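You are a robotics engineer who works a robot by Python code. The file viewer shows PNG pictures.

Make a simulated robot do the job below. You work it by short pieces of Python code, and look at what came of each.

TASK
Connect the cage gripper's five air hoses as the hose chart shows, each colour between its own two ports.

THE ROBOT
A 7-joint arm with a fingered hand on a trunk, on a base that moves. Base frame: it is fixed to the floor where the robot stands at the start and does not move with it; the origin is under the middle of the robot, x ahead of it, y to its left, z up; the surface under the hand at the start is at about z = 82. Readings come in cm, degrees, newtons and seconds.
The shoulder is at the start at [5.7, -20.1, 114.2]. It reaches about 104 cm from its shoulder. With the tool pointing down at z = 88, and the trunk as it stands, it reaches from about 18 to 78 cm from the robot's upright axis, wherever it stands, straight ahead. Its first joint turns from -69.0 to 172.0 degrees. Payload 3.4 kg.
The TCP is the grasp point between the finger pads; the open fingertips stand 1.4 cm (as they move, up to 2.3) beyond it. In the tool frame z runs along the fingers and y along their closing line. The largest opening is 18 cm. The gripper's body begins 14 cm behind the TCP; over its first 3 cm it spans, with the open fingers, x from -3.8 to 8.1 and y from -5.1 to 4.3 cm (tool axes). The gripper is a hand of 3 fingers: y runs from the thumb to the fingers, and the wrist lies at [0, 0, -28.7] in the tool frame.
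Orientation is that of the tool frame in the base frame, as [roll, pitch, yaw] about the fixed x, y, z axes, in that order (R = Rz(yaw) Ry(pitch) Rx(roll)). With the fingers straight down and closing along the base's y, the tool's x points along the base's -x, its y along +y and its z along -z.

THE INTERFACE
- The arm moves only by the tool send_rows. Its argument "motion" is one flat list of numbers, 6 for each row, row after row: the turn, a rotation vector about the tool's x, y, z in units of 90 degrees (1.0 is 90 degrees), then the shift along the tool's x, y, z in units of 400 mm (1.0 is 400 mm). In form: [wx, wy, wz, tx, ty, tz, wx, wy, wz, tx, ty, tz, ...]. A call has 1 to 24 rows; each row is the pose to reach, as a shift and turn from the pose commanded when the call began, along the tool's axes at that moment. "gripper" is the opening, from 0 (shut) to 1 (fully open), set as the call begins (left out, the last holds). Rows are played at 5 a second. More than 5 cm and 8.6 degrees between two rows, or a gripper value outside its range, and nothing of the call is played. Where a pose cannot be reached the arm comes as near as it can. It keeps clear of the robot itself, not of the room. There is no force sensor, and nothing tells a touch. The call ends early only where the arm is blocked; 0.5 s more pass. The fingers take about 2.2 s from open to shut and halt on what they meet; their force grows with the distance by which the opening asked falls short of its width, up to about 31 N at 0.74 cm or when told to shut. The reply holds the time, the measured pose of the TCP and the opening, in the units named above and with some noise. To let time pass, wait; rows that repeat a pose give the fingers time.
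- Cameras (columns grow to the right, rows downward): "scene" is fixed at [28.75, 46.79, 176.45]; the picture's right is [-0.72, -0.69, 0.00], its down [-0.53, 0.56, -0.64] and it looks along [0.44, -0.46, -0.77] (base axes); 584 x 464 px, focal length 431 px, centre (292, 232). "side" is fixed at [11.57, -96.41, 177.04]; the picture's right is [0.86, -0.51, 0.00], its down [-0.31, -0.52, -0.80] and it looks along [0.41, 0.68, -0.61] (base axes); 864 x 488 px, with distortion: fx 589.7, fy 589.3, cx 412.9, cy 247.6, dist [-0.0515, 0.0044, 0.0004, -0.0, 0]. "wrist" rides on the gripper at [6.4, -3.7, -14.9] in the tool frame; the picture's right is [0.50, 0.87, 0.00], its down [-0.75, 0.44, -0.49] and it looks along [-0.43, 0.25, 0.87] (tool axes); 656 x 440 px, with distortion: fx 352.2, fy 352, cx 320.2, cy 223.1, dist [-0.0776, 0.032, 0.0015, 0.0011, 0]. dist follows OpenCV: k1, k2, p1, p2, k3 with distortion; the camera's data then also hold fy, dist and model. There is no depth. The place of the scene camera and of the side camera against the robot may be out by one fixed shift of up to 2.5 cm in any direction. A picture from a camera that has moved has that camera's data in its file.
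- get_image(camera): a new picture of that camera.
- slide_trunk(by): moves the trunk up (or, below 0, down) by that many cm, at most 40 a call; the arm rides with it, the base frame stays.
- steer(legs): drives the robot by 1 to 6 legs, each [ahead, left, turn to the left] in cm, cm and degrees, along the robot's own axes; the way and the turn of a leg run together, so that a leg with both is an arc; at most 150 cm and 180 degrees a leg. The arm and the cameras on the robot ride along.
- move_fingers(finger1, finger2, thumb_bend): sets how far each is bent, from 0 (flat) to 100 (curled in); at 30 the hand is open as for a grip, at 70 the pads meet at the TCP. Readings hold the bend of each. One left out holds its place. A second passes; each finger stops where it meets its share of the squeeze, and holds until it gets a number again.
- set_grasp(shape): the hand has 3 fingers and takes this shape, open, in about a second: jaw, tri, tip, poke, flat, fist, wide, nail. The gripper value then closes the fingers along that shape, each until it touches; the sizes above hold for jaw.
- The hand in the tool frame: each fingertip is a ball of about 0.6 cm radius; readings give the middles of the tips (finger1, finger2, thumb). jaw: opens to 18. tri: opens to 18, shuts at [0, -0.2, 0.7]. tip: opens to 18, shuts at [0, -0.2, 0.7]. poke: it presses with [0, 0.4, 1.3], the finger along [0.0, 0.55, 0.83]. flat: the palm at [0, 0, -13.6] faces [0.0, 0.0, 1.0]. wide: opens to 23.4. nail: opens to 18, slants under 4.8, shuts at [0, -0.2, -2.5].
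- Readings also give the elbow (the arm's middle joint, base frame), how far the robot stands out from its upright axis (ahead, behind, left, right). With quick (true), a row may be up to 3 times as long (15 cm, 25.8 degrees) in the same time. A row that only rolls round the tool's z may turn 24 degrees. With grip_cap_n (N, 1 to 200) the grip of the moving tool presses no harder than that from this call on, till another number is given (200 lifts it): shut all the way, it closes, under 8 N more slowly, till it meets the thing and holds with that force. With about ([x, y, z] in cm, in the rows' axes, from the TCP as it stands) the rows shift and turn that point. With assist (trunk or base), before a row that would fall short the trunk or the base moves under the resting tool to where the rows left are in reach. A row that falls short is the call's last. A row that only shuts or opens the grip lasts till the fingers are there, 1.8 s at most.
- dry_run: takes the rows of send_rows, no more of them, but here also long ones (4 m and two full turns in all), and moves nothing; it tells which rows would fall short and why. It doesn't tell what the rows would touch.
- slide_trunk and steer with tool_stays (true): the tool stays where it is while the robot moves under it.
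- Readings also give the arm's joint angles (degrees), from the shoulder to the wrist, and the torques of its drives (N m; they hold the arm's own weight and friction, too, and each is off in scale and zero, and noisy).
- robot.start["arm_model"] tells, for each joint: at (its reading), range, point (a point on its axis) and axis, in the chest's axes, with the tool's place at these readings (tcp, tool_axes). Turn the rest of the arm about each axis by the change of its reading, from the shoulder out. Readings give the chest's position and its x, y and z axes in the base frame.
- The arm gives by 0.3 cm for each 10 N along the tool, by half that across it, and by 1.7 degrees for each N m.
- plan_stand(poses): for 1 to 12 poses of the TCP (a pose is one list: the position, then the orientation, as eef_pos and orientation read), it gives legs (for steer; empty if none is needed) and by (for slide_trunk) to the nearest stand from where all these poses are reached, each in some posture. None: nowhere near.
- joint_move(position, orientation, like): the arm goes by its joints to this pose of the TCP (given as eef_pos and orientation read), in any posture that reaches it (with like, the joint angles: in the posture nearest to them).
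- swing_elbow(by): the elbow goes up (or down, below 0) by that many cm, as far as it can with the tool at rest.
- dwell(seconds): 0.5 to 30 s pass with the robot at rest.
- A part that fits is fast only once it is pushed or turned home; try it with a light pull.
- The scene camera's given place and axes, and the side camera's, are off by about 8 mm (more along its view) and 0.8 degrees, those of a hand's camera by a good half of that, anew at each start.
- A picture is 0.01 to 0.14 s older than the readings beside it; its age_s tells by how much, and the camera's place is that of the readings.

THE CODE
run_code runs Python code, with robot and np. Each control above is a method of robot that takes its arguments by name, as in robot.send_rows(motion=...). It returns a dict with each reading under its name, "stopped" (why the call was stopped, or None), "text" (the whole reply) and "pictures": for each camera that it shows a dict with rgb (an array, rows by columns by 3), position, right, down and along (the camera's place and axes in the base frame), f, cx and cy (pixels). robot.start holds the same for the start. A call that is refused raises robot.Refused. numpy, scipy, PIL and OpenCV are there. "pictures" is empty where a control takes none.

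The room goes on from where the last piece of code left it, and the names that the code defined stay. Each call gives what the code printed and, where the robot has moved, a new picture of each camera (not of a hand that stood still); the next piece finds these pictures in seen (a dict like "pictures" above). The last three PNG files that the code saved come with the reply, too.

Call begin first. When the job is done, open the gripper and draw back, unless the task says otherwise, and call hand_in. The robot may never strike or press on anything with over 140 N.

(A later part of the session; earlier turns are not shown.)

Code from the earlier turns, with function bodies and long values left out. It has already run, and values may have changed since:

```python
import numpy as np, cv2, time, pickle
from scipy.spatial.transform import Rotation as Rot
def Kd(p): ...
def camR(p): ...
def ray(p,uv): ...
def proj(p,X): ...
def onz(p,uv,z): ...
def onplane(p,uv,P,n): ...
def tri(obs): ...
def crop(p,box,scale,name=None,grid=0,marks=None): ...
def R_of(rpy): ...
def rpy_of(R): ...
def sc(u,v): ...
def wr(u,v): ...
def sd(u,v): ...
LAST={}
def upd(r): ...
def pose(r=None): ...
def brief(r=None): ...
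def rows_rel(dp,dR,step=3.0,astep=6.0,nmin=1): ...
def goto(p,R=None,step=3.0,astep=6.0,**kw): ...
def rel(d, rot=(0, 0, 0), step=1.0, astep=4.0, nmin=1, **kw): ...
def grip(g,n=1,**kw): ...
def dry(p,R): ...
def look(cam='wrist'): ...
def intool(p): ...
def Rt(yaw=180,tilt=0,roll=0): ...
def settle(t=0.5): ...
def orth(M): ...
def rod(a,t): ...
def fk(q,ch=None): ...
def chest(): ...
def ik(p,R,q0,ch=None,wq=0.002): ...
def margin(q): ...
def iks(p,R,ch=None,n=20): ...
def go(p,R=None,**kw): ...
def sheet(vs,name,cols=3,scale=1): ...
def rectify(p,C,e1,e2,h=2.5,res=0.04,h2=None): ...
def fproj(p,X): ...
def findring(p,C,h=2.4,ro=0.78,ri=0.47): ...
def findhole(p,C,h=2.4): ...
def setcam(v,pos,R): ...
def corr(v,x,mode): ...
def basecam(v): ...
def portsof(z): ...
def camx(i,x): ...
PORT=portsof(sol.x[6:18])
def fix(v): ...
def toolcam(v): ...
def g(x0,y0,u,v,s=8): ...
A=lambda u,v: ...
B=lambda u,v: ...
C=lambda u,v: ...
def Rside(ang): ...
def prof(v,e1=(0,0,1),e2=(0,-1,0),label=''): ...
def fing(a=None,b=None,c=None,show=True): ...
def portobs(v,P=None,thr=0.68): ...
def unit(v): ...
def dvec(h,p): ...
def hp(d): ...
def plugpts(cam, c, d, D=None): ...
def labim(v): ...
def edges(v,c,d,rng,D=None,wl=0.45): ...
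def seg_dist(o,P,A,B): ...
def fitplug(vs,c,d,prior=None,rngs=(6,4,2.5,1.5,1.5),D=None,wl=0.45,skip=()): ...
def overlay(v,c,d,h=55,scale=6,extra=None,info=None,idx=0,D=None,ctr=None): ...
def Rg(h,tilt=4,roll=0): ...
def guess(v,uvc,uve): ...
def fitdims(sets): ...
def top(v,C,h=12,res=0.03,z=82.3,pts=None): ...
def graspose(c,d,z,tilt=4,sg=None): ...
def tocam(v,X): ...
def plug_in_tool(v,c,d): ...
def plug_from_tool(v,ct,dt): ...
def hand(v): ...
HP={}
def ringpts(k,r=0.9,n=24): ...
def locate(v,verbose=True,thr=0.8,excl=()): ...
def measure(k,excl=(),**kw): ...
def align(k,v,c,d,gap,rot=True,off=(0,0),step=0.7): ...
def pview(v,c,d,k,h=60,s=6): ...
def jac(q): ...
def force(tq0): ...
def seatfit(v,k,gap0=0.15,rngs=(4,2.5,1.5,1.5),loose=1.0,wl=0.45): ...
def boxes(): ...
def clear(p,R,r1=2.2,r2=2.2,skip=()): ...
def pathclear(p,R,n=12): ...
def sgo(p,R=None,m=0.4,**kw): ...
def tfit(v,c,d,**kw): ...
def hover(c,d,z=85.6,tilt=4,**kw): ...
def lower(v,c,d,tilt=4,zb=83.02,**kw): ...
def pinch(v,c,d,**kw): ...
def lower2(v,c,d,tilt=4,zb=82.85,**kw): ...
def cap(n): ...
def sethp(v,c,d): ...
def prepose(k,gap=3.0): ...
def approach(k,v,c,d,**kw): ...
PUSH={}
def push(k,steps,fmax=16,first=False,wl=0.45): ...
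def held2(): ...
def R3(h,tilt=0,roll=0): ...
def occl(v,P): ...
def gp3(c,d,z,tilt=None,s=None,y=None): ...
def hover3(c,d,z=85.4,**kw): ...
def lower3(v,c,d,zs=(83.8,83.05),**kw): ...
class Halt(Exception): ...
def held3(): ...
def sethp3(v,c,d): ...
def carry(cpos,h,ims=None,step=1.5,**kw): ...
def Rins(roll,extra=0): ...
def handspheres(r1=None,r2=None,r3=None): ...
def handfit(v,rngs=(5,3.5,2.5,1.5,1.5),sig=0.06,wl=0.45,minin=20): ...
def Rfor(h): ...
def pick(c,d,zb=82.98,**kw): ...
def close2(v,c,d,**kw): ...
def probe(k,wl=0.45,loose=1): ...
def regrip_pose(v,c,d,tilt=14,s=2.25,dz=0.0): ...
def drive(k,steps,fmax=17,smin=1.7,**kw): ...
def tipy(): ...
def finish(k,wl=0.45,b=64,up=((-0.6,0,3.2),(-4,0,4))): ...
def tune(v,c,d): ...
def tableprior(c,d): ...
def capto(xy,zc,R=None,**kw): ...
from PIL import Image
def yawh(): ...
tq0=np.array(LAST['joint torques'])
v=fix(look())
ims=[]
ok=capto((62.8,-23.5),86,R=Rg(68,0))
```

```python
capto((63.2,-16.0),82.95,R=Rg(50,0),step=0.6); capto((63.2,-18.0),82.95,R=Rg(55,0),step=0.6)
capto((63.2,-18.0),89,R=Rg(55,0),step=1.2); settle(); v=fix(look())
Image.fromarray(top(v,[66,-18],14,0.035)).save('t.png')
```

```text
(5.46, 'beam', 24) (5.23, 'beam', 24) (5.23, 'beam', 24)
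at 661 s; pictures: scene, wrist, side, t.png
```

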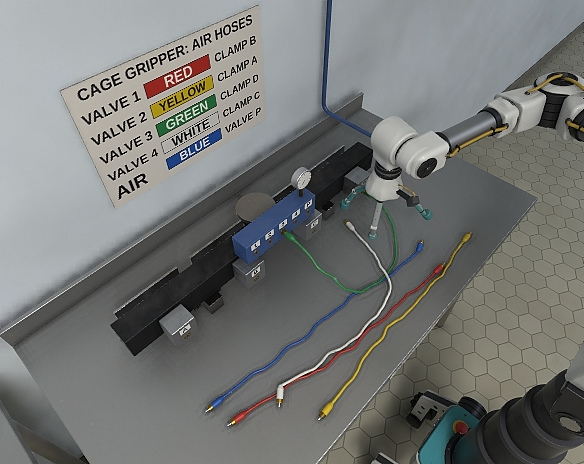

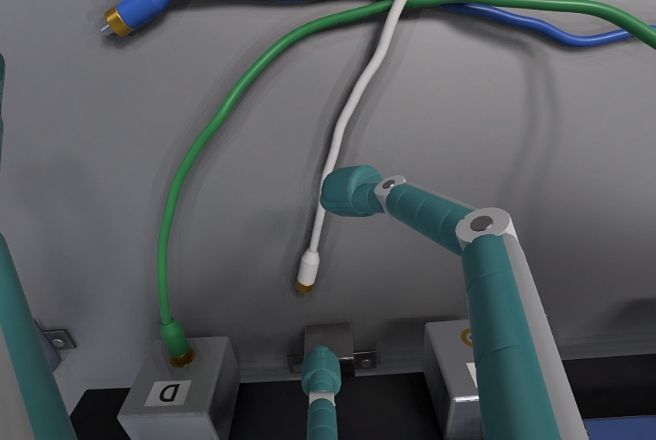

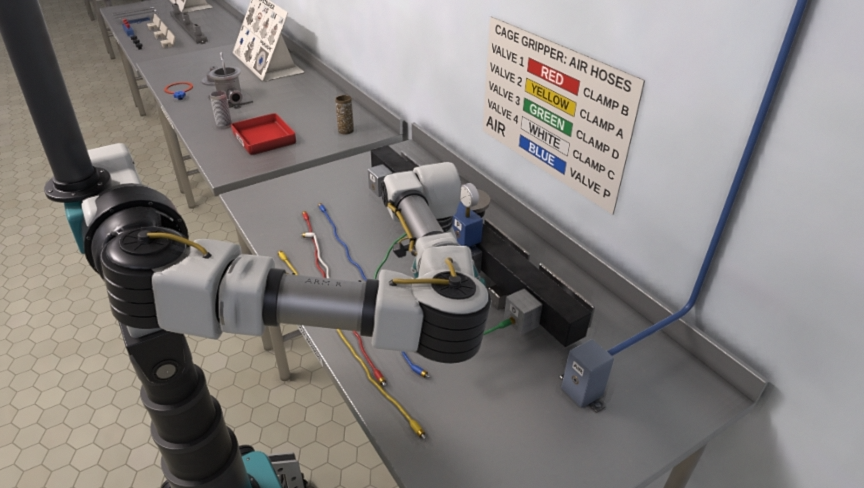

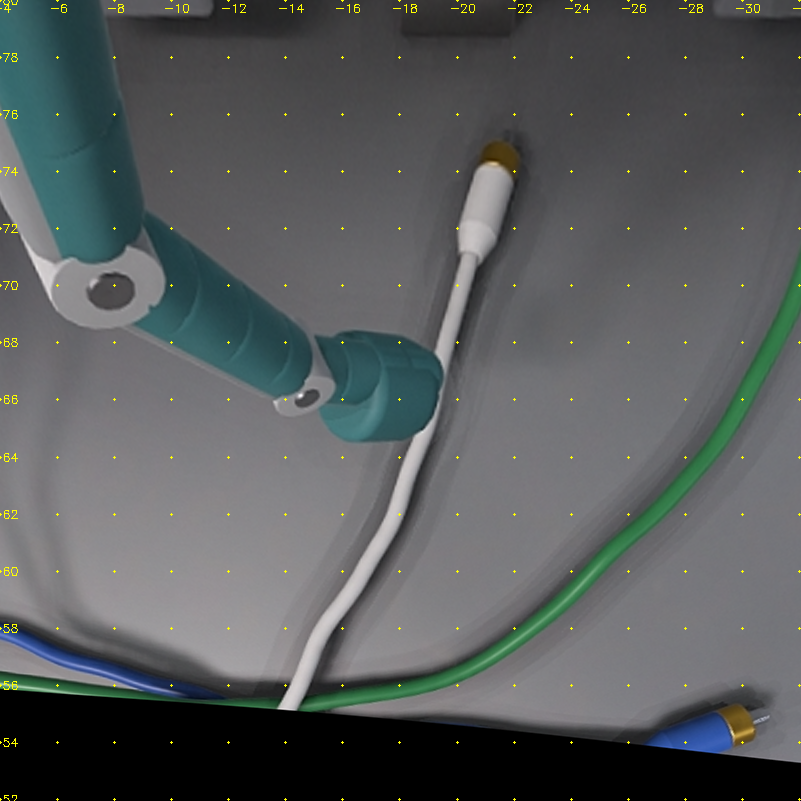

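```python
c,d=guess(v,(303,293),(311,252)); c,d=tfit(v,c,d)
rel([-1,0,3],step=1.5)
fing(69,69,59); settle(1.0)
for b in (62,64,65,66,64): fing(None,None,b)
S3=4.6; T3=0; Y3=-1.0
p,R=gp3(c,d,82.9); print(clear(p,R))
v,c,d=hover3(c,d)
print(plug_in_tool(v,c,d),LAST['joint angles'])
Image.fromarray(overlay(v,c,d,90,5)).save('a.png')
```

```text
table plug [ 74.22  -21.46   82.589] [-16.841  -0.996] inl 58 60
(69, 69, 59) [[0.74, 0.38, 0.72], [-0.85, 0.34, 0.8], [-0.01, -4.69, 1.28]] [69.0, 69.0, 59.0] None
(None, None, 62) [[0.74, 0.38, 0.72], [-0.85, 0.34, 0.8], [-0.04, -2.42, 0.7]] [69.0, 69.0, 62.0] None
(None, None, 64) [[0.74, 0.38, 0.72], [-0.85, 0.34, 0.8], [0.02, -1.99, 0.65]] [69.0, 69.0, 64.0] None
(None, None, 65) [[0.74, 0.38, 0.72], [-0.85, 0.34, 0.8], [0.01, -1.79, 0.65]] [69.0, 69.0, 65.0] None
(None, None, 66) [[0.74, 0.38, 0.72], [-0.85, 0.34, 0.8], [-0.03, -1.68, 0.81]] [69.0, 69.0, 66.0] None
(None, None, 64) [[0.74, 0.38, 0.72], [-0.85, 0.34, 0.8], [-0.01, -2.0, 0.72]] [69.0, 69.0, 64.0] None
[(4.6, 'clampC', 26), (5.09, 'beam', 26), (5.8, 'gauge', 50)]
table plug [ 74.187 -21.469  82.669] [-16.716  -0.376] inl 51 51
(array([-4.448, -0.981,  3.446]), array([-1.   , -0.001,  0.013])) [81.2, 33.1, -93.2, 97.7, 79.6, -82.7, -7.6]
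at 672 s; pictures: scene, wrist, side, a.png
```

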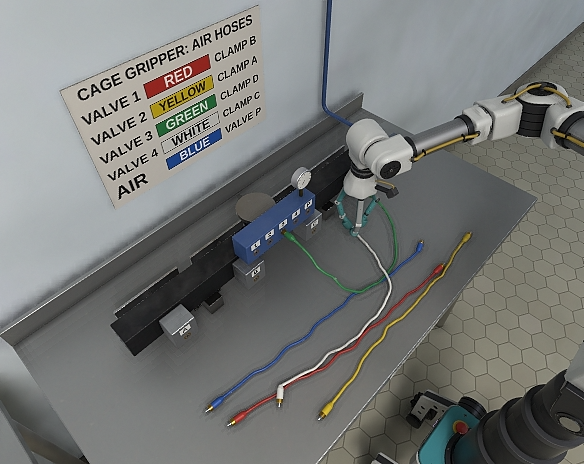

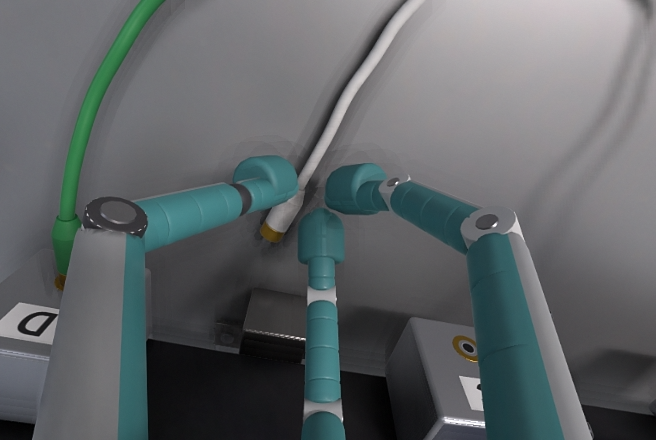

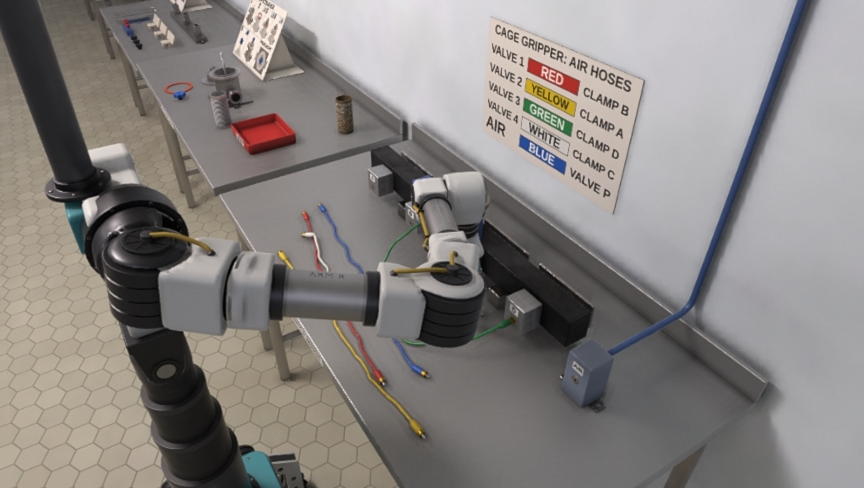

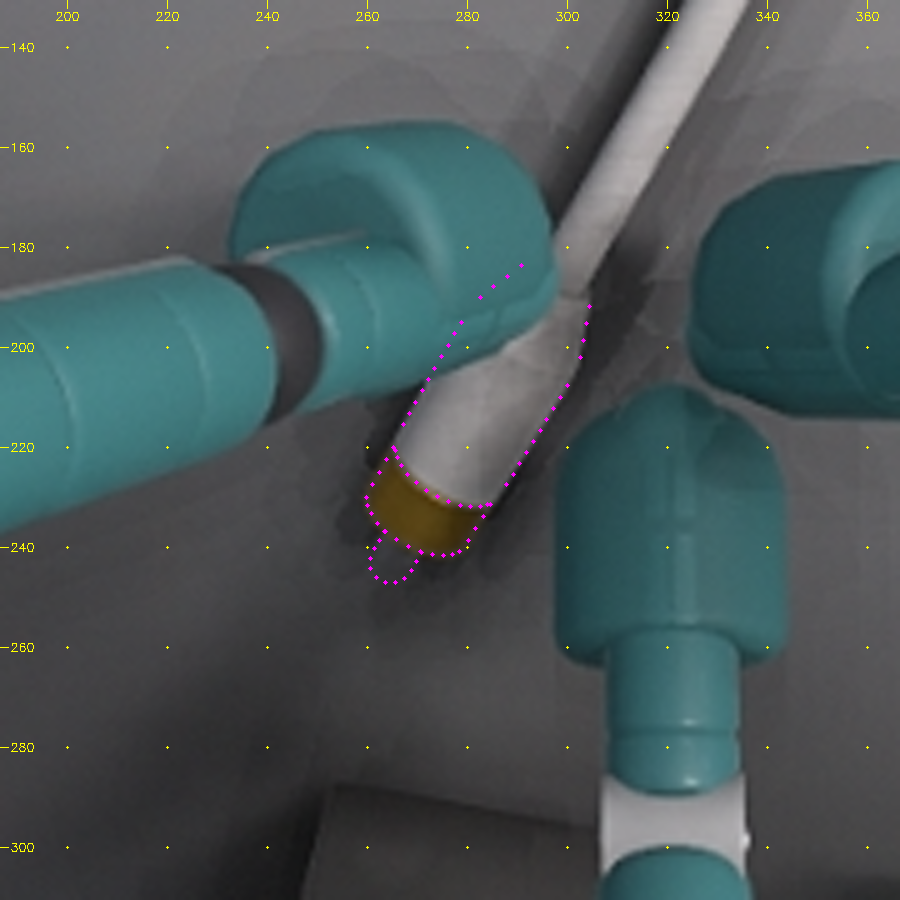

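```python
fing(None,None,62); ims=[]
v,c,d=lower3(v,c,d,zs=(83.7,82.92)); ims.append(overlay(v,c,d,70,4)); tq0=np.array(LAST['joint torques'])
t,R=hand(v); rel(R@np.array([0,-0.25,0]),step=0.2); settle()
v=fix(look()); c,d=tfit(v,c,d,rngs=(3,2,1.5)); print(plug_in_tool(v,c,d)); ims.append(overlay(v,c,d,70,4))
fing(71,71,71); settle(); print(LAST['fingertips'],LAST['bend'],np.round(force(tq0),1))
v=fix(look()); c,d=tfit(v,c,d); print(plug_in_tool(v,c,d)); ims.append(overlay(v,c,d,70,4))
sheet(ims,'a.png',3)
```

```text
(None, None, 62) [[0.74, 0.38, 0.72], [-0.76, 0.41, 0.73], [0.02, -2.48, 0.7]] [69.0, 69.0, 62.0] None
table plug [ 74.18  -21.391  82.658] [-16.713  -0.44 ] inl 59 60
  in tool (array([-4.658, -1.046,  1.729]), array([-1.   , -0.   ,  0.004])) tcp [ 70.024 -19.058  84.407] [22.5, 0.92, 9.5, 1.5] [[0.74, 0.38, 0.72], [-0.76, 0.41, 0.73], [0.02, -2.48, 0.7]]
table plug [ 74.297 -21.404  82.646] [-16.59   -0.207] inl 58 58
  in tool (array([-4.633, -1.013,  0.994]), array([-1.   ,  0.002,  0.   ])) tcp [ 70.153 -19.108  83.66 ] [22.46, 0.58, 9.45, 1.64] [[0.74, 0.38, 0.72], [-0.76, 0.41, 0.73], [0.02, -2.48, 0.7]]
table plug [ 74.303 -21.455  82.689] [-16.544  -0.344] inl 55 55
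(array([-4.757, -0.819,  1.005]), array([-1.   ,  0.002,  0.004]))
(71, 71, 71) [[0.63, 0.54, 0.65], [-0.55, 0.5, 0.75], [-0.05, -0.94, 0.79]] [70.0, 70.0, 69.0] None
[[0.63, 0.54, 0.65], [-0.55, 0.5, 0.75], [-0.05, -0.94, 0.79]] [70.0, 70.0, 69.0] [-0.   0.3 -0.5]
table plug [ 74.396 -21.18   82.715] [-20.303   0.252] inl 53 53
(array([-4.758, -0.52 ,  0.995]), array([-0.998, -0.064, -0.007]))
at 679 s; pictures: scene, wrist, side, a.png
```

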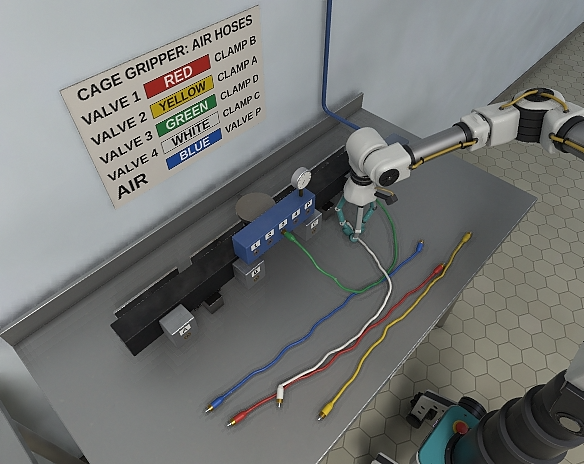

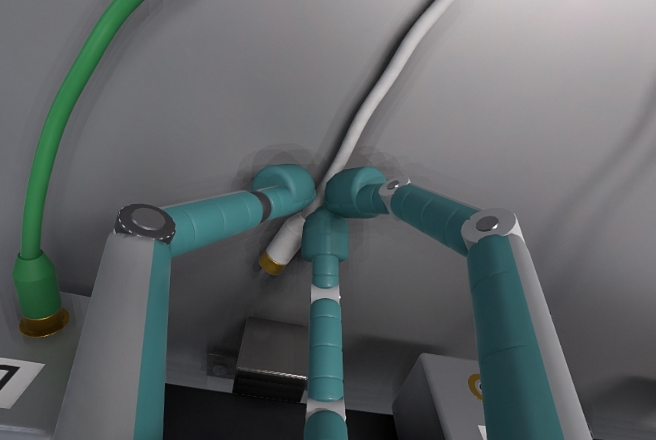

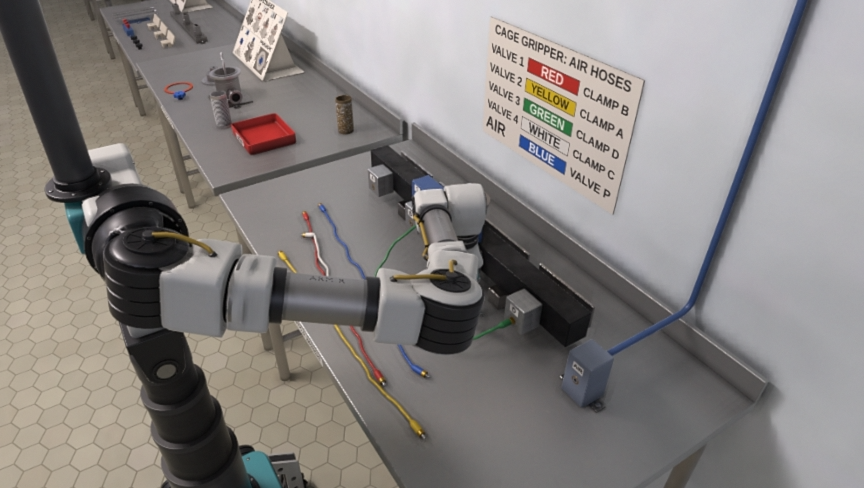

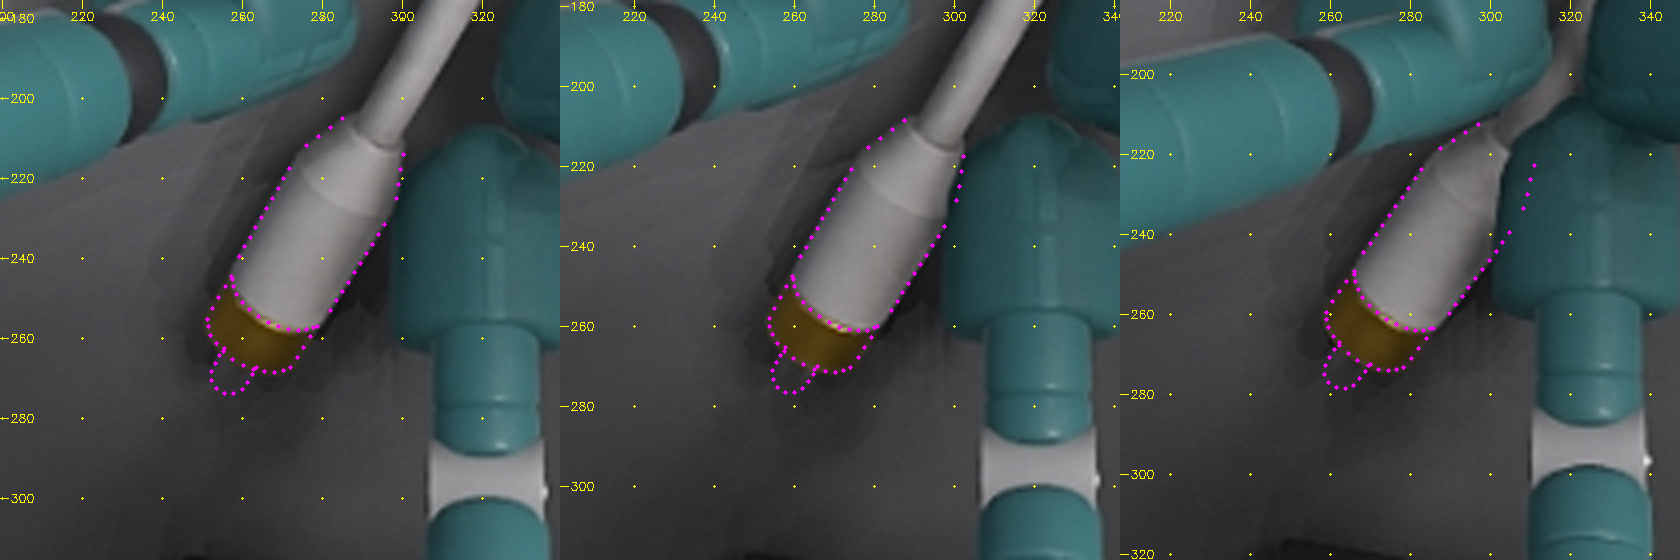

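```python
def sepH():
    tp=np.array(LAST['fingertips']); return tp[:2,1].mean()-tp[2,1]
def heldH(): return 1.22<sepH()<2.4
def setH(v,c,d):
    ct,dt=plug_in_tool(v,c,d); tp=v['tips']; HP.update(c=ct,d=dt,ref=ct-3.6*dt,tm=(tp[:2].mean(0)+tp[2])/2); print('  grip in tool',ct,dt,'joint',HP['ref'])
def fitH(v,rngs=(6,4,2.5,1.5,1.5),sig=0.05,wl=0.45,minin=25,verbose=True):
    if not heldH(): raise Halt('grip lost '+str(LAST['fingertips']))
    c,d=plug_from_tool(v,HP['c'],HP['d']); ref=HP['ref']
    def prior(c,d):
        a,b=plug_in_tool(v,c,d); g=a-3.6*b
        return np.array([(g[1]-ref[1])/0.3,(g[2]-ref[2])/sig])
    c,d,info=fitplug([v],c,d,prior,rngs=rngs,skip=('nip',),wl=wl)
    ct,dt=plug_in_tool(v,c,d)
    if verbose: print('t',LAST['t'],'in hand c',np.round(ct,2),'jt',np.round(ct-3.6*dt,2),'yaw/tilt %.1f %.1f'%(np.degrees(np.arctan2(dt[1],-dt[0])),np.degrees(np.arcsin(dt[2]))),'| world',np.round(c,2),'hp',np.round(hp(d),1),'inl',info['inl'],info['n'],'sep %.2f'%sepH())
    HP['last']=(v,c,d)
    if info['inl']<minin or np.degrees(np.arccos(min(1,dt@HP['d'])))>14: raise Halt('poor fit')
    HP.update(c=ct,d=dt); return c,d
def RforH(h,roll=0,pitch=0):
    dt=HP['d']; R0=R3(-np.degrees(np.arctan2(dt[1],-dt[0])),np.degrees(np.arcsin(dt[2])))
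    return Rot.from_euler('z',h,degrees=True).as_matrix()@Rot.from_euler('y',-pitch,degrees=True).as_matrix()@Rot.from_euler('x',roll,degrees=True).as_matrix()@R0
def carryH(cpos,h,ims=None,step=1.5,roll=0,pitch=0,astep=4,**kw):
    R=RforH(h,roll,pitch)
    if not sgo(np.array(cpos)-R@HP['c'],R,step=step,astep=astep): raise Halt('move')
    v=fix(look()); c,d=fitH(v,**kw)
    if ims is not None: ims.append(overlay(v,c,d,50,3))
    return v,c,d
def sh(ims,cols=4,name='a.png'):
    if ims: sheet(ims,name,min(cols,len(ims)))
setH(v,c,d); ims=[]
try:
    v=fix(look()); c,d=fitH(v); h=hp(d)[0]
    v,c,d=carryH(c+[0,0,0.8],h,ims,step=0.4)
    v,c,d=carryH(c+[-0.5,0,2],h,ims,step=1)
    v,c,d=carryH(c+[-0.5,2,2],h,ims,step=1)
    settle(3); v=fix(look()); c,d=fitH(v); ims.append(overlay(v,c,d,50,3))
except Halt as e: print('HALT',e)
sh(ims)
```

```text
grip in tool [-4.758 -0.52   0.995] [-0.998 -0.064 -0.007] joint [-1.165 -0.292  1.02 ]
t 679.0 in hand c [-4.72 -0.54  0.93] jt [-1.13 -0.29  1.02] yaw/tilt -4.0 -1.4 | world [ 74.36 -21.19  82.78] hp [-20.6   1.3] inl 53 53 sep 1.46
t 680.0 in hand c [-4.73 -0.44  1.33] jt [-1.15 -0.3   1.  ] yaw/tilt -2.3 5.3 | world [ 74.32 -21.08  83.08] hp [-19.   -6.5] inl 53 53 sep 1.46
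t 681.0 in hand c [-4.73 -0.39  1.34] jt [-1.15 -0.29  1.01] yaw/tilt -1.6 5.2 | world [ 74.   -21.04  85.01] hp [-19.9  -0.2] inl 52 53 sep 1.46
t 682.0 in hand c [-4.76 -0.25  1.34] jt [-1.17 -0.25  1.02] yaw/tilt -0.0 5.0 | world [ 73.57 -18.85  87.09] hp [-18.9   0. ] inl 45 45 sep 1.46
t 685.0 in hand c [-4.76 -0.26  1.34] jt [-1.18 -0.24  1.03] yaw/tilt -0.4 5.0 | world [ 73.58 -18.86  87.1 ] hp [-19.3  -0.1] inl 44 45 sep 1.46
at 685 s; pictures: scene, wrist, side, a.png
```

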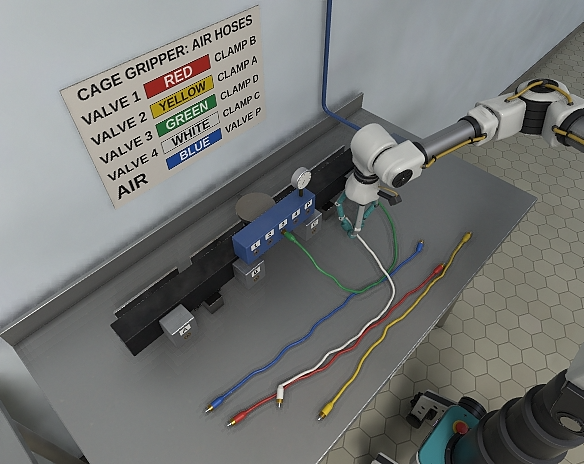

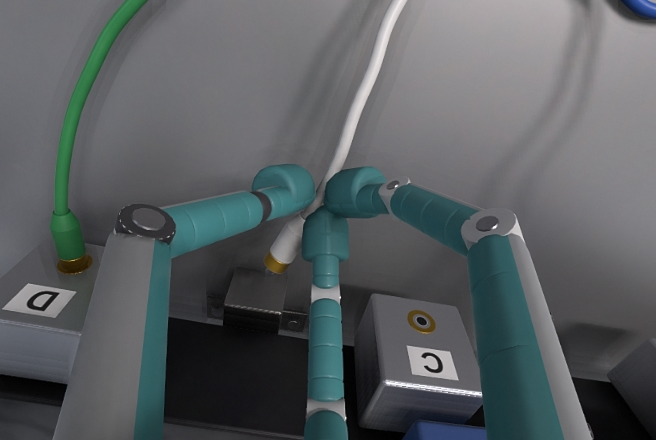

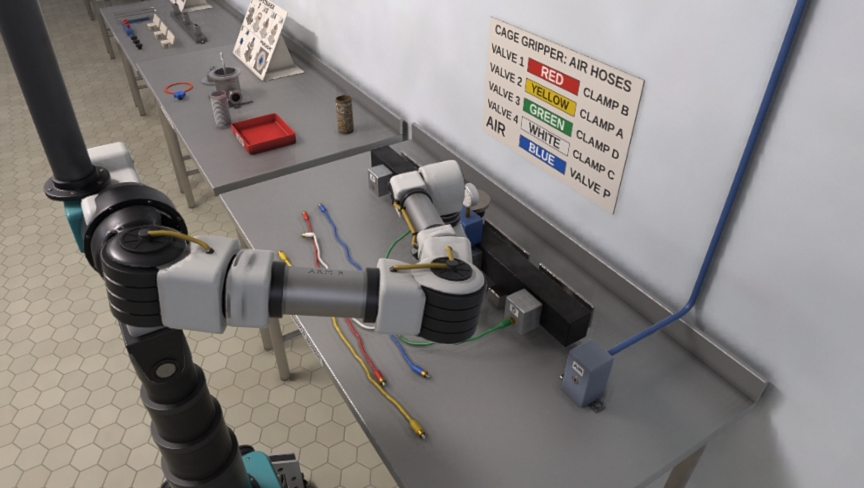

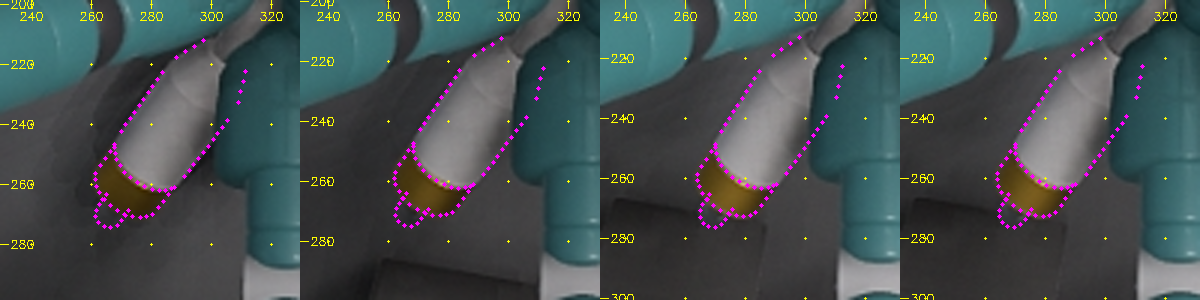

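```python
ims=[]
try:
    for p,h in (([73.3,-16,87.5],-12),([73.1,-13,87.5],-5),([73.1,-9.55,87.52],0),([73.1,-9.55,87.52],0)):
        v,c,d=carryH(p,h,ims)
    R=RforH(0); print(clear(PORT['C']-R@HP['c']+[0.5,0,0],R),LAST['fingertips'])
except Halt as e: print('HALT',e)
sh(ims)
```

```text
t 686.0 in hand c [-4.76 -0.23  1.33] jt [-1.17 -0.23  1.02] yaw/tilt 0.0 4.9 | world [ 73.29 -16.14  87.51] hp [-12.    0.3] inl 47 47 sep 1.46
t 686.9 in hand c [-4.76 -0.16  1.32] jt [-1.17 -0.21  1.02] yaw/tilt 0.9 4.8 | world [ 72.94 -12.81  87.48] hp [-4.1 -0.1] inl 49 49 sep 1.46
t 687.9 in hand c [-4.77 -0.08  1.34] jt [-1.19 -0.19  1.02] yaw/tilt 1.8 5.1 | world [73.12 -9.58 87.64] hp [0.8 0.2] inl 49 49 sep 1.46
t 688.5 in hand c [-4.77 -0.05  1.35] jt [-1.19 -0.19  1.02] yaw/tilt 2.2 5.3 | world [73.16 -9.44 87.34] hp [ 0.8 -0.4] inl 48 48 sep 1.46
[(0.42, 'clampC', 22), (0.5, 'valve', 26), (2.68, 'gauge', 28)] [[0.63, 0.54, 0.65], [-0.55, 0.5, 0.75], [-0.05, -0.94, 0.79]]
at 689 s; pictures: scene, wrist, side, a.png
```

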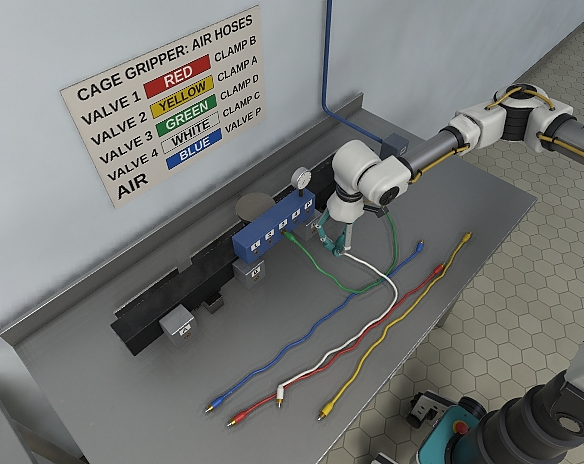

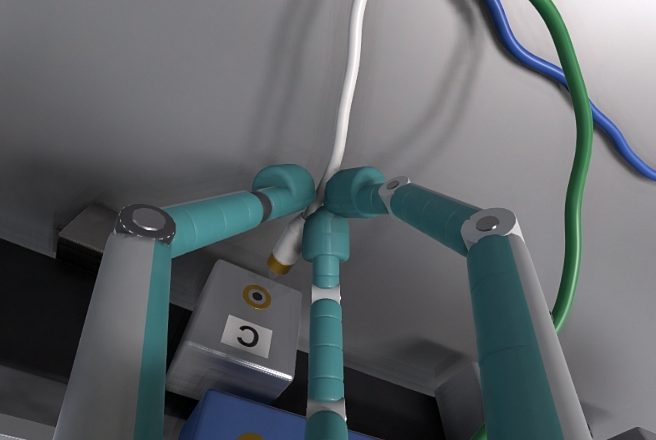

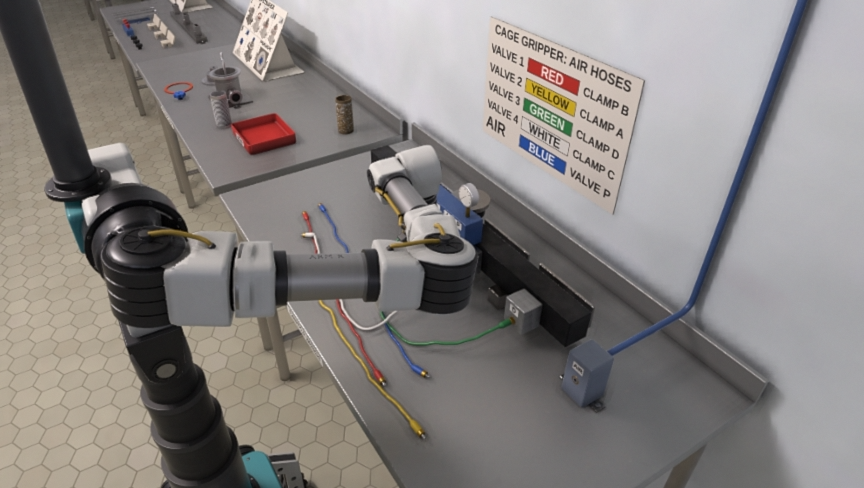

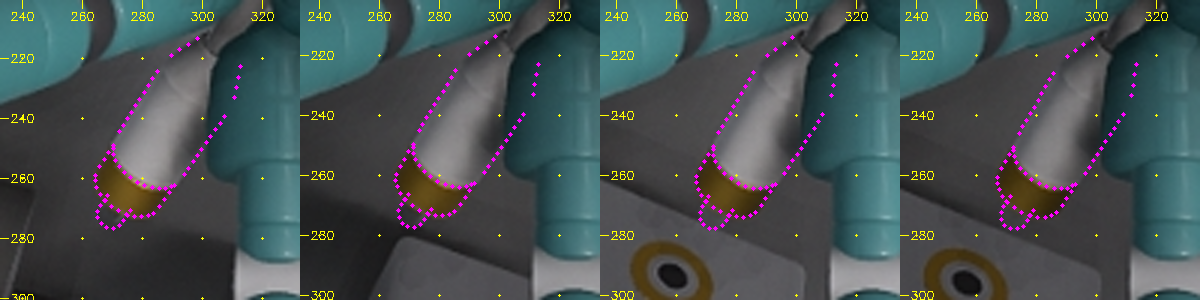

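```python
handfit2=handfit; handfit=fitH
ims=[]; k='C'
try:
    settle(); v,c,d=measure(k); ims.append(pview(v,c,d,k,50,4))
    align(k,v,c,d,2.2); settle(); v,c,d=measure(k); ims.append(pview(v,c,d,k,50,4))
    align(k,v,c,d,1.5,rot=False); settle(); v,c,d=measure(k); ims.append(pview(v,c,d,k,50,4))
except Halt as e: print('HALT',e)
sh(ims)
```

```text
locate ['C'] [-0.003  0.008 -0.001  0.003  0.002  0.004] res [0. 0.]
t 689.0 in hand c [-4.77 -0.06  1.34] jt [-1.19 -0.19  1.02] yaw/tilt 2.1 5.1 | world [73.15 -9.44 87.34] hp [ 0.6 -0.2] inl 48 48 sep 1.46
  port C collar gap 2.74 tip off y,z [ 0.114 -0.176] collar off [ 0.105 -0.173] hp [ 0.61  -0.237]
  move [ 0.541 -0.041  0.153] rot [-0.    -0.237 -0.71 ]
locate ['C'] [ 0.008 -0.023  0.003 -0.009 -0.005 -0.01 ] res [-0.01 -0.  ]
t 690.2 in hand c [-4.76 -0.09  1.33] jt [-1.18 -0.2   1.02] yaw/tilt 1.7 4.9 | world [73.68 -9.6  87.49] hp [-0.6  0.2] inl 48 48 sep 1.46
  port C collar gap 2.21 tip off y,z [-0.059 -0.019] collar off [-0.05  -0.022] hp [-0.592  0.195]
  move [0.711 0.06  0.019] rot [0. 0. 0.]
locate ['C'] [ 0.001  0.029  0.008  0.013 -0.004  0.011] res [0.01 0.01]
t 691.6 in hand c [-4.75 -0.14  1.29] jt [-1.16 -0.2   1.02] yaw/tilt 1.0 4.4 | world [74.34 -9.54 87.6 ] hp [-1.3  0.6] inl 47 47 sep 1.46
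  port C collar gap 1.55 tip off y,z [-0.009  0.09 ] collar off [0.009 0.081] hp [-1.334  0.648]
at 692 s; pictures: scene, wrist, side, a.png
```

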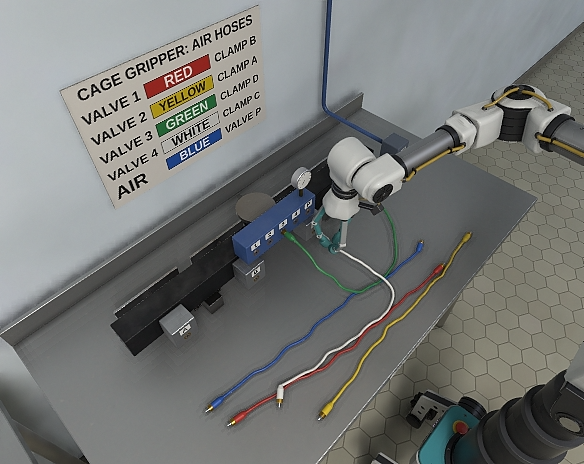

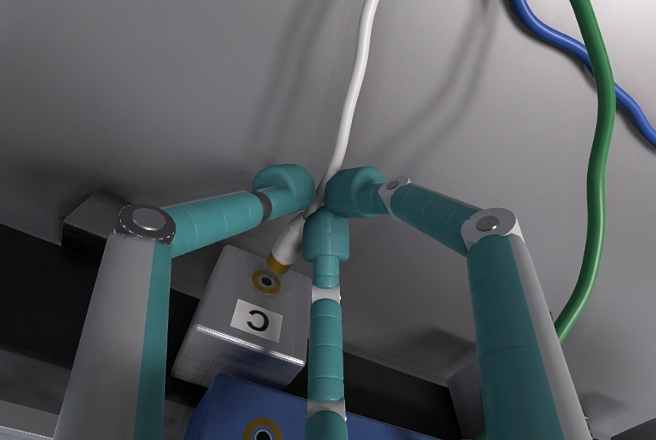

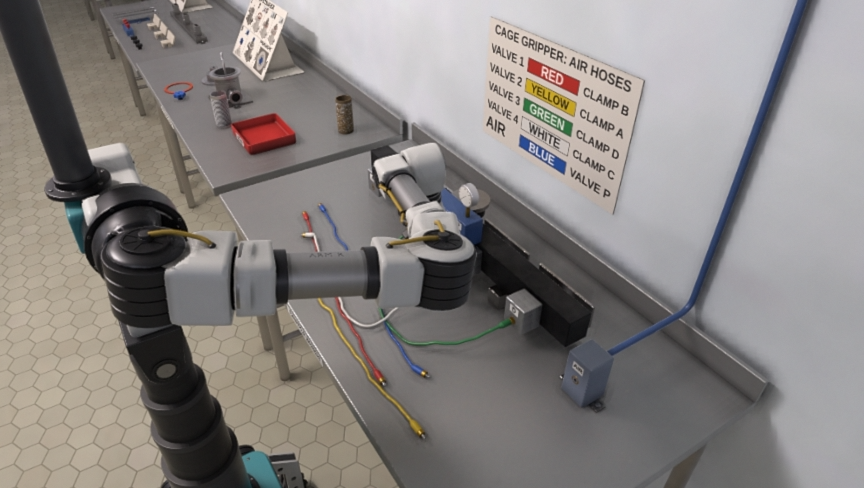

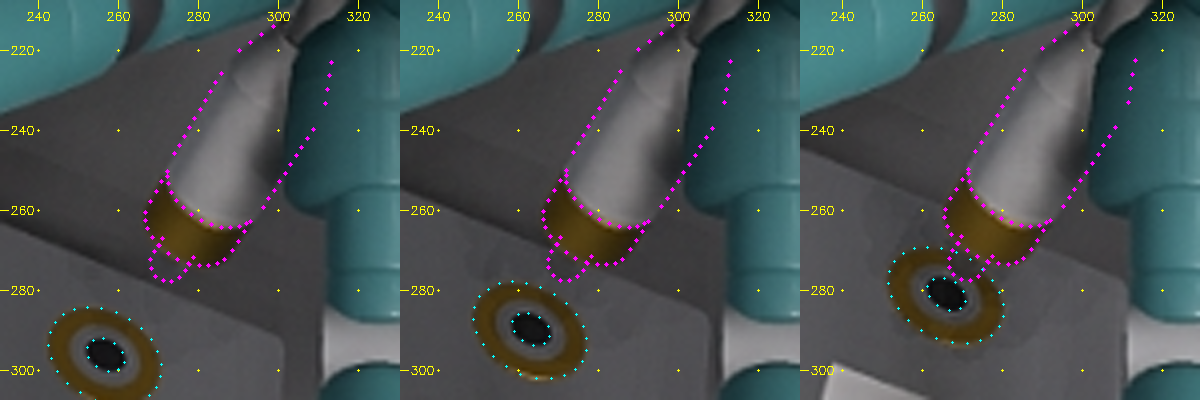

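```python
def stepH(k,dv,rot=(0,0,0),ims=None,**kw):
    if np.any(dv) or np.any(rot): rel(dv,rot,step=0.25,astep=2)
    settle(); v=locate(fix(look()),verbose=False,excl=(k,)); F=force(PUSH['tq0'])
    c,d=fitH(v,verbose=False,minin=15,**kw); ct,dt=HP['c'],HP['d']; PUSH['gap']=PORT[k][0]-c[0]; PUSH['F']=F[0]
    print('gap %.2f'%PUSH['gap'],'off',np.round((c-PORT[k])[1:],2),'hp',np.round(hp(d),1),'F',np.round(F[:3],1),'| c',np.round(ct,2),'jt',np.round(ct-3.6*dt,2),'tips',v['tips'].ravel(),'tcp',np.round(hand(v)[0],2))
    if ims is not None: ims.append(pview(v,c,d,k,45,4))
    return v,c,d
ims=[]; PUSH.update(tq0=np.array(LAST['joint torques']))
try:
    v,c,d=stepH(k,[0.3,0,-0.04],ims=ims)
    for dx in (0.2,0.15,0.15,0.15,0.15):
        v,c,d=stepH(k,[dx,0,0],ims=ims)
        if PUSH['F']>5 or np.abs(hp(d)).max()>4: break
except Halt as e: print('HALT',e)
sh(ims,3)
```

```text
gap 1.20 off [-0.01 -0.07] hp [-0.8 -0.3] F [ 0.1 -0.2  0.1] | c [-4.77 -0.13  1.36] jt [-1.18 -0.22  1.02] tips [ 0.63  0.54  0.65 -0.55  0.5   0.75 -0.05 -0.94  0.79] tcp [69.83 -9.24 88.37]
gap 1.03 off [ 0.02 -0.07] hp [-0.9 -0.3] F [ 0.  -0.5  0.7] | c [-4.77 -0.14  1.36] jt [-1.19 -0.22  1.02] tips [ 0.63  0.54  0.65 -0.55  0.5   0.75 -0.05 -0.94  0.79] tcp [70.   -9.21 88.38]
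gap 0.76 off [ 0.05 -0.18] hp [-0.7 -1.5] F [ 0.  -0.3  0.7] | c [-4.75 -0.12  1.43] jt [-1.17 -0.22  1.02] tips [ 0.63  0.54  0.65 -0.55  0.5   0.75 -0.05 -0.94  0.79] tcp [70.28 -9.19 88.33]
gap 0.71 off [ 0.08 -0.13] hp [-0.4 -1.4] F [ 1.6 -0.3  0.9] | c [-4.73 -0.1   1.43] jt [-1.15 -0.22  1.02] tips [ 0.63  0.54  0.65 -0.55  0.5   0.75 -0.05 -0.94  0.79] tcp [70.35 -9.18 88.39]
gap 0.69 off [ 0.1  -0.21] hp [-1.  -2.4] F [ 2.2 -0.3  1. ] | c [-4.71 -0.15  1.49] jt [-1.14 -0.23  1.03] tips [ 0.63  0.54  0.65 -0.55  0.5   0.75 -0.05 -0.94  0.79] tcp [70.38 -9.12 88.37]
gap 0.59 off [ 0.07 -0.19] hp [-0.8 -2.1] F [ 3.2 -0.3  1. ] | c [-4.69 -0.13  1.46] jt [-1.11 -0.22  1.02] tips [ 0.63  0.54  0.65 -0.55  0.5   0.75 -0.05 -0.94  0.79] tcp [70.51 -9.16 88.38]
at 698 s; pictures: scene, wrist, side, a.png
```

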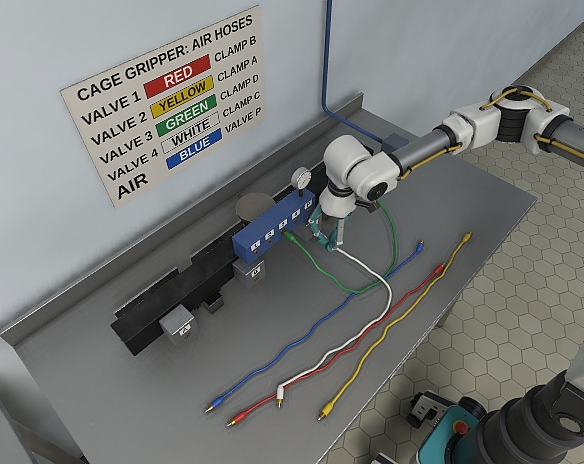

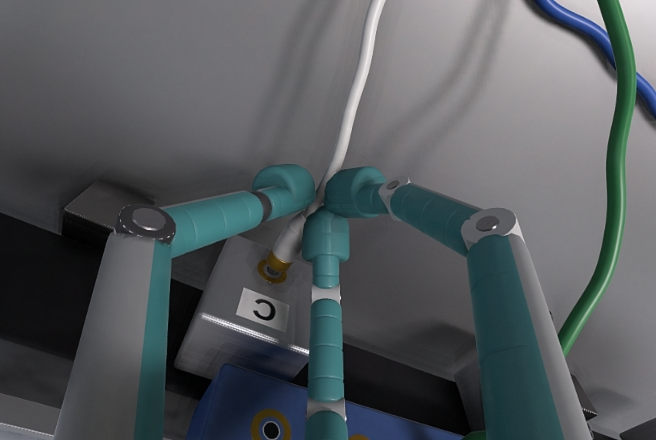

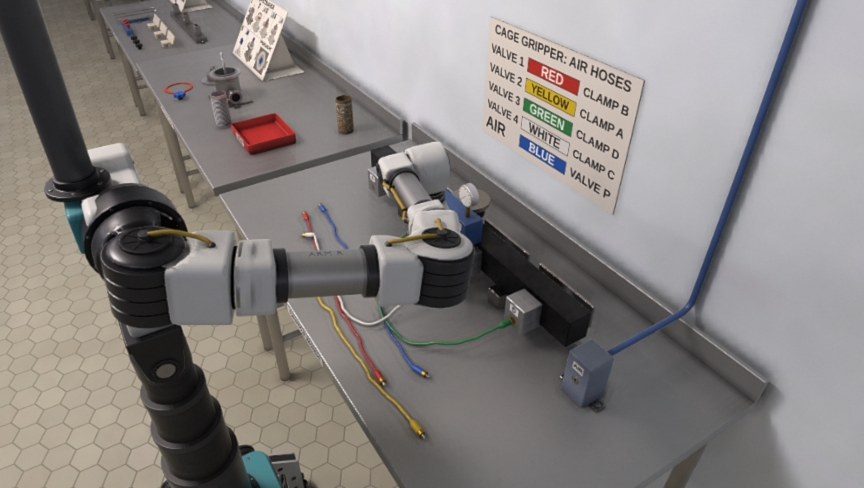

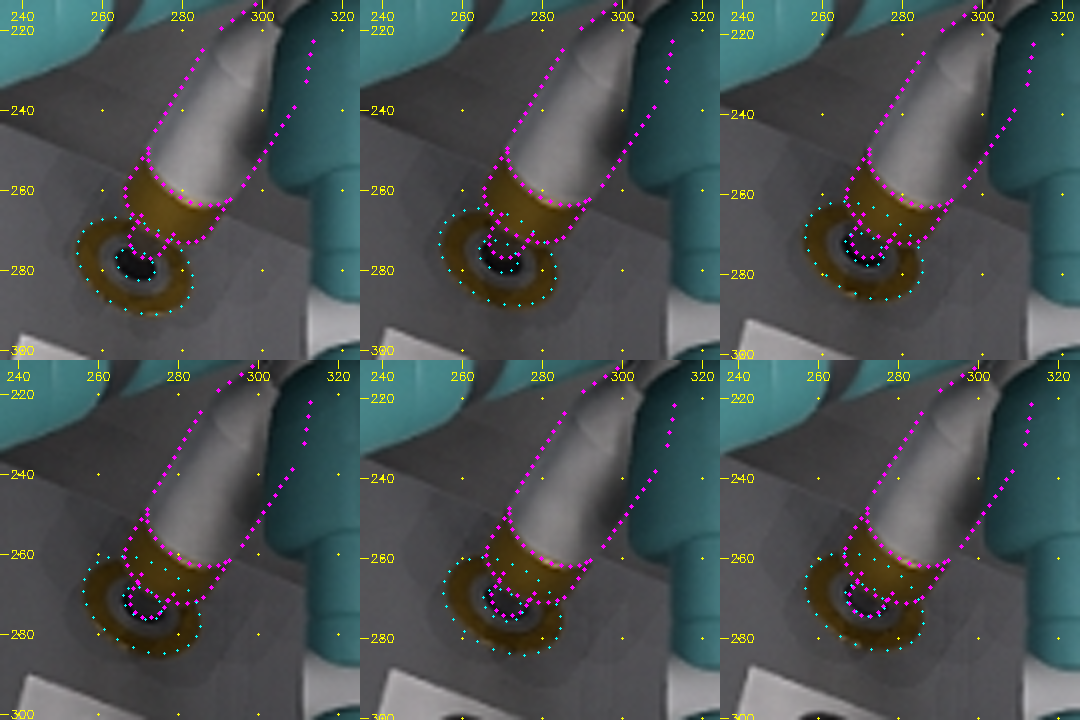

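```python
ims=[]
try:
    v,c,d=stepH(k,[0.1,0,-0.1],ims=ims)
    for dx in (0.2,0.2,0.2,0.2,0.2):
        v,c,d=stepH(k,[dx,0,0],ims=ims)
        if PUSH['F']>15 or np.abs(hp(d)).max()>4 or PUSH['gap']<0.15: break
except Halt as e: print('HALT',e)
sh(ims,3)
```

```text
gap 0.63 off [ 0.13 -0.19] hp [-1.1 -0.5] F [ 4.  -0.2  1. ] | c [-4.68 -0.15  1.37] jt [-1.1  -0.22  1.03] tips [ 0.63  0.54  0.65 -0.55  0.5   0.75 -0.05 -0.94  0.79] tcp [70.48 -9.09 88.28]
gap 0.49 off [ 0.19 -0.14] hp [-1.5 -0.1] F [ 5.3 -0.8  1.6] | c [-4.65 -0.19  1.34] jt [-1.07 -0.23  1.02] tips [ 0.63  0.54  0.65 -0.55  0.5   0.75 -0.05 -0.94  0.79] tcp [70.65 -9.   88.32]
gap 0.37 off [ 0.11 -0.15] hp [-1.4  1.1] F [ 6.8 -0.3  1.1] | c [-4.59 -0.17  1.25] jt [-1.   -0.22  1.02] tips [ 0.63  0.54  0.65 -0.55  0.5   0.75 -0.05 -0.94  0.79] tcp [70.85 -9.09 88.23]
gap 0.42 off [ 0.07 -0.22] hp [-1.9  0.4] F [ 8.  -0.3  1.5] | c [-4.52 -0.21  1.3 ] jt [-0.93 -0.22  1.03] tips [ 0.63  0.54  0.65 -0.43  0.56  0.6  -0.05 -0.94  0.79] tcp [70.87 -9.1  88.21]
gap 0.40 off [ 0.13 -0.2 ] hp [-2.5  2.7] F [ 9.4 -0.3  1.3] | c [-4.41 -0.21  1.15] jt [-0.81 -0.19  1.03] tips [ 0.71  0.48  0.68 -0.32  0.6   0.56 -0.05 -0.94  0.79] tcp [71.01 -9.04 88.1 ]
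gap 0.28 off [ 0.01 -0.11] hp [2.7 3.1] F [10. -0.  2.] | c [-4.21 -0.26  1.12] jt [-0.62 -0.56  1.03] tips [ 0.76  0.27  0.7  -0.2   0.33  0.47 -0.04 -1.16  0.9 ] tcp [71.34 -9.12 88.19]
at 705 s; pictures: scene, wrist, side, a.png
```

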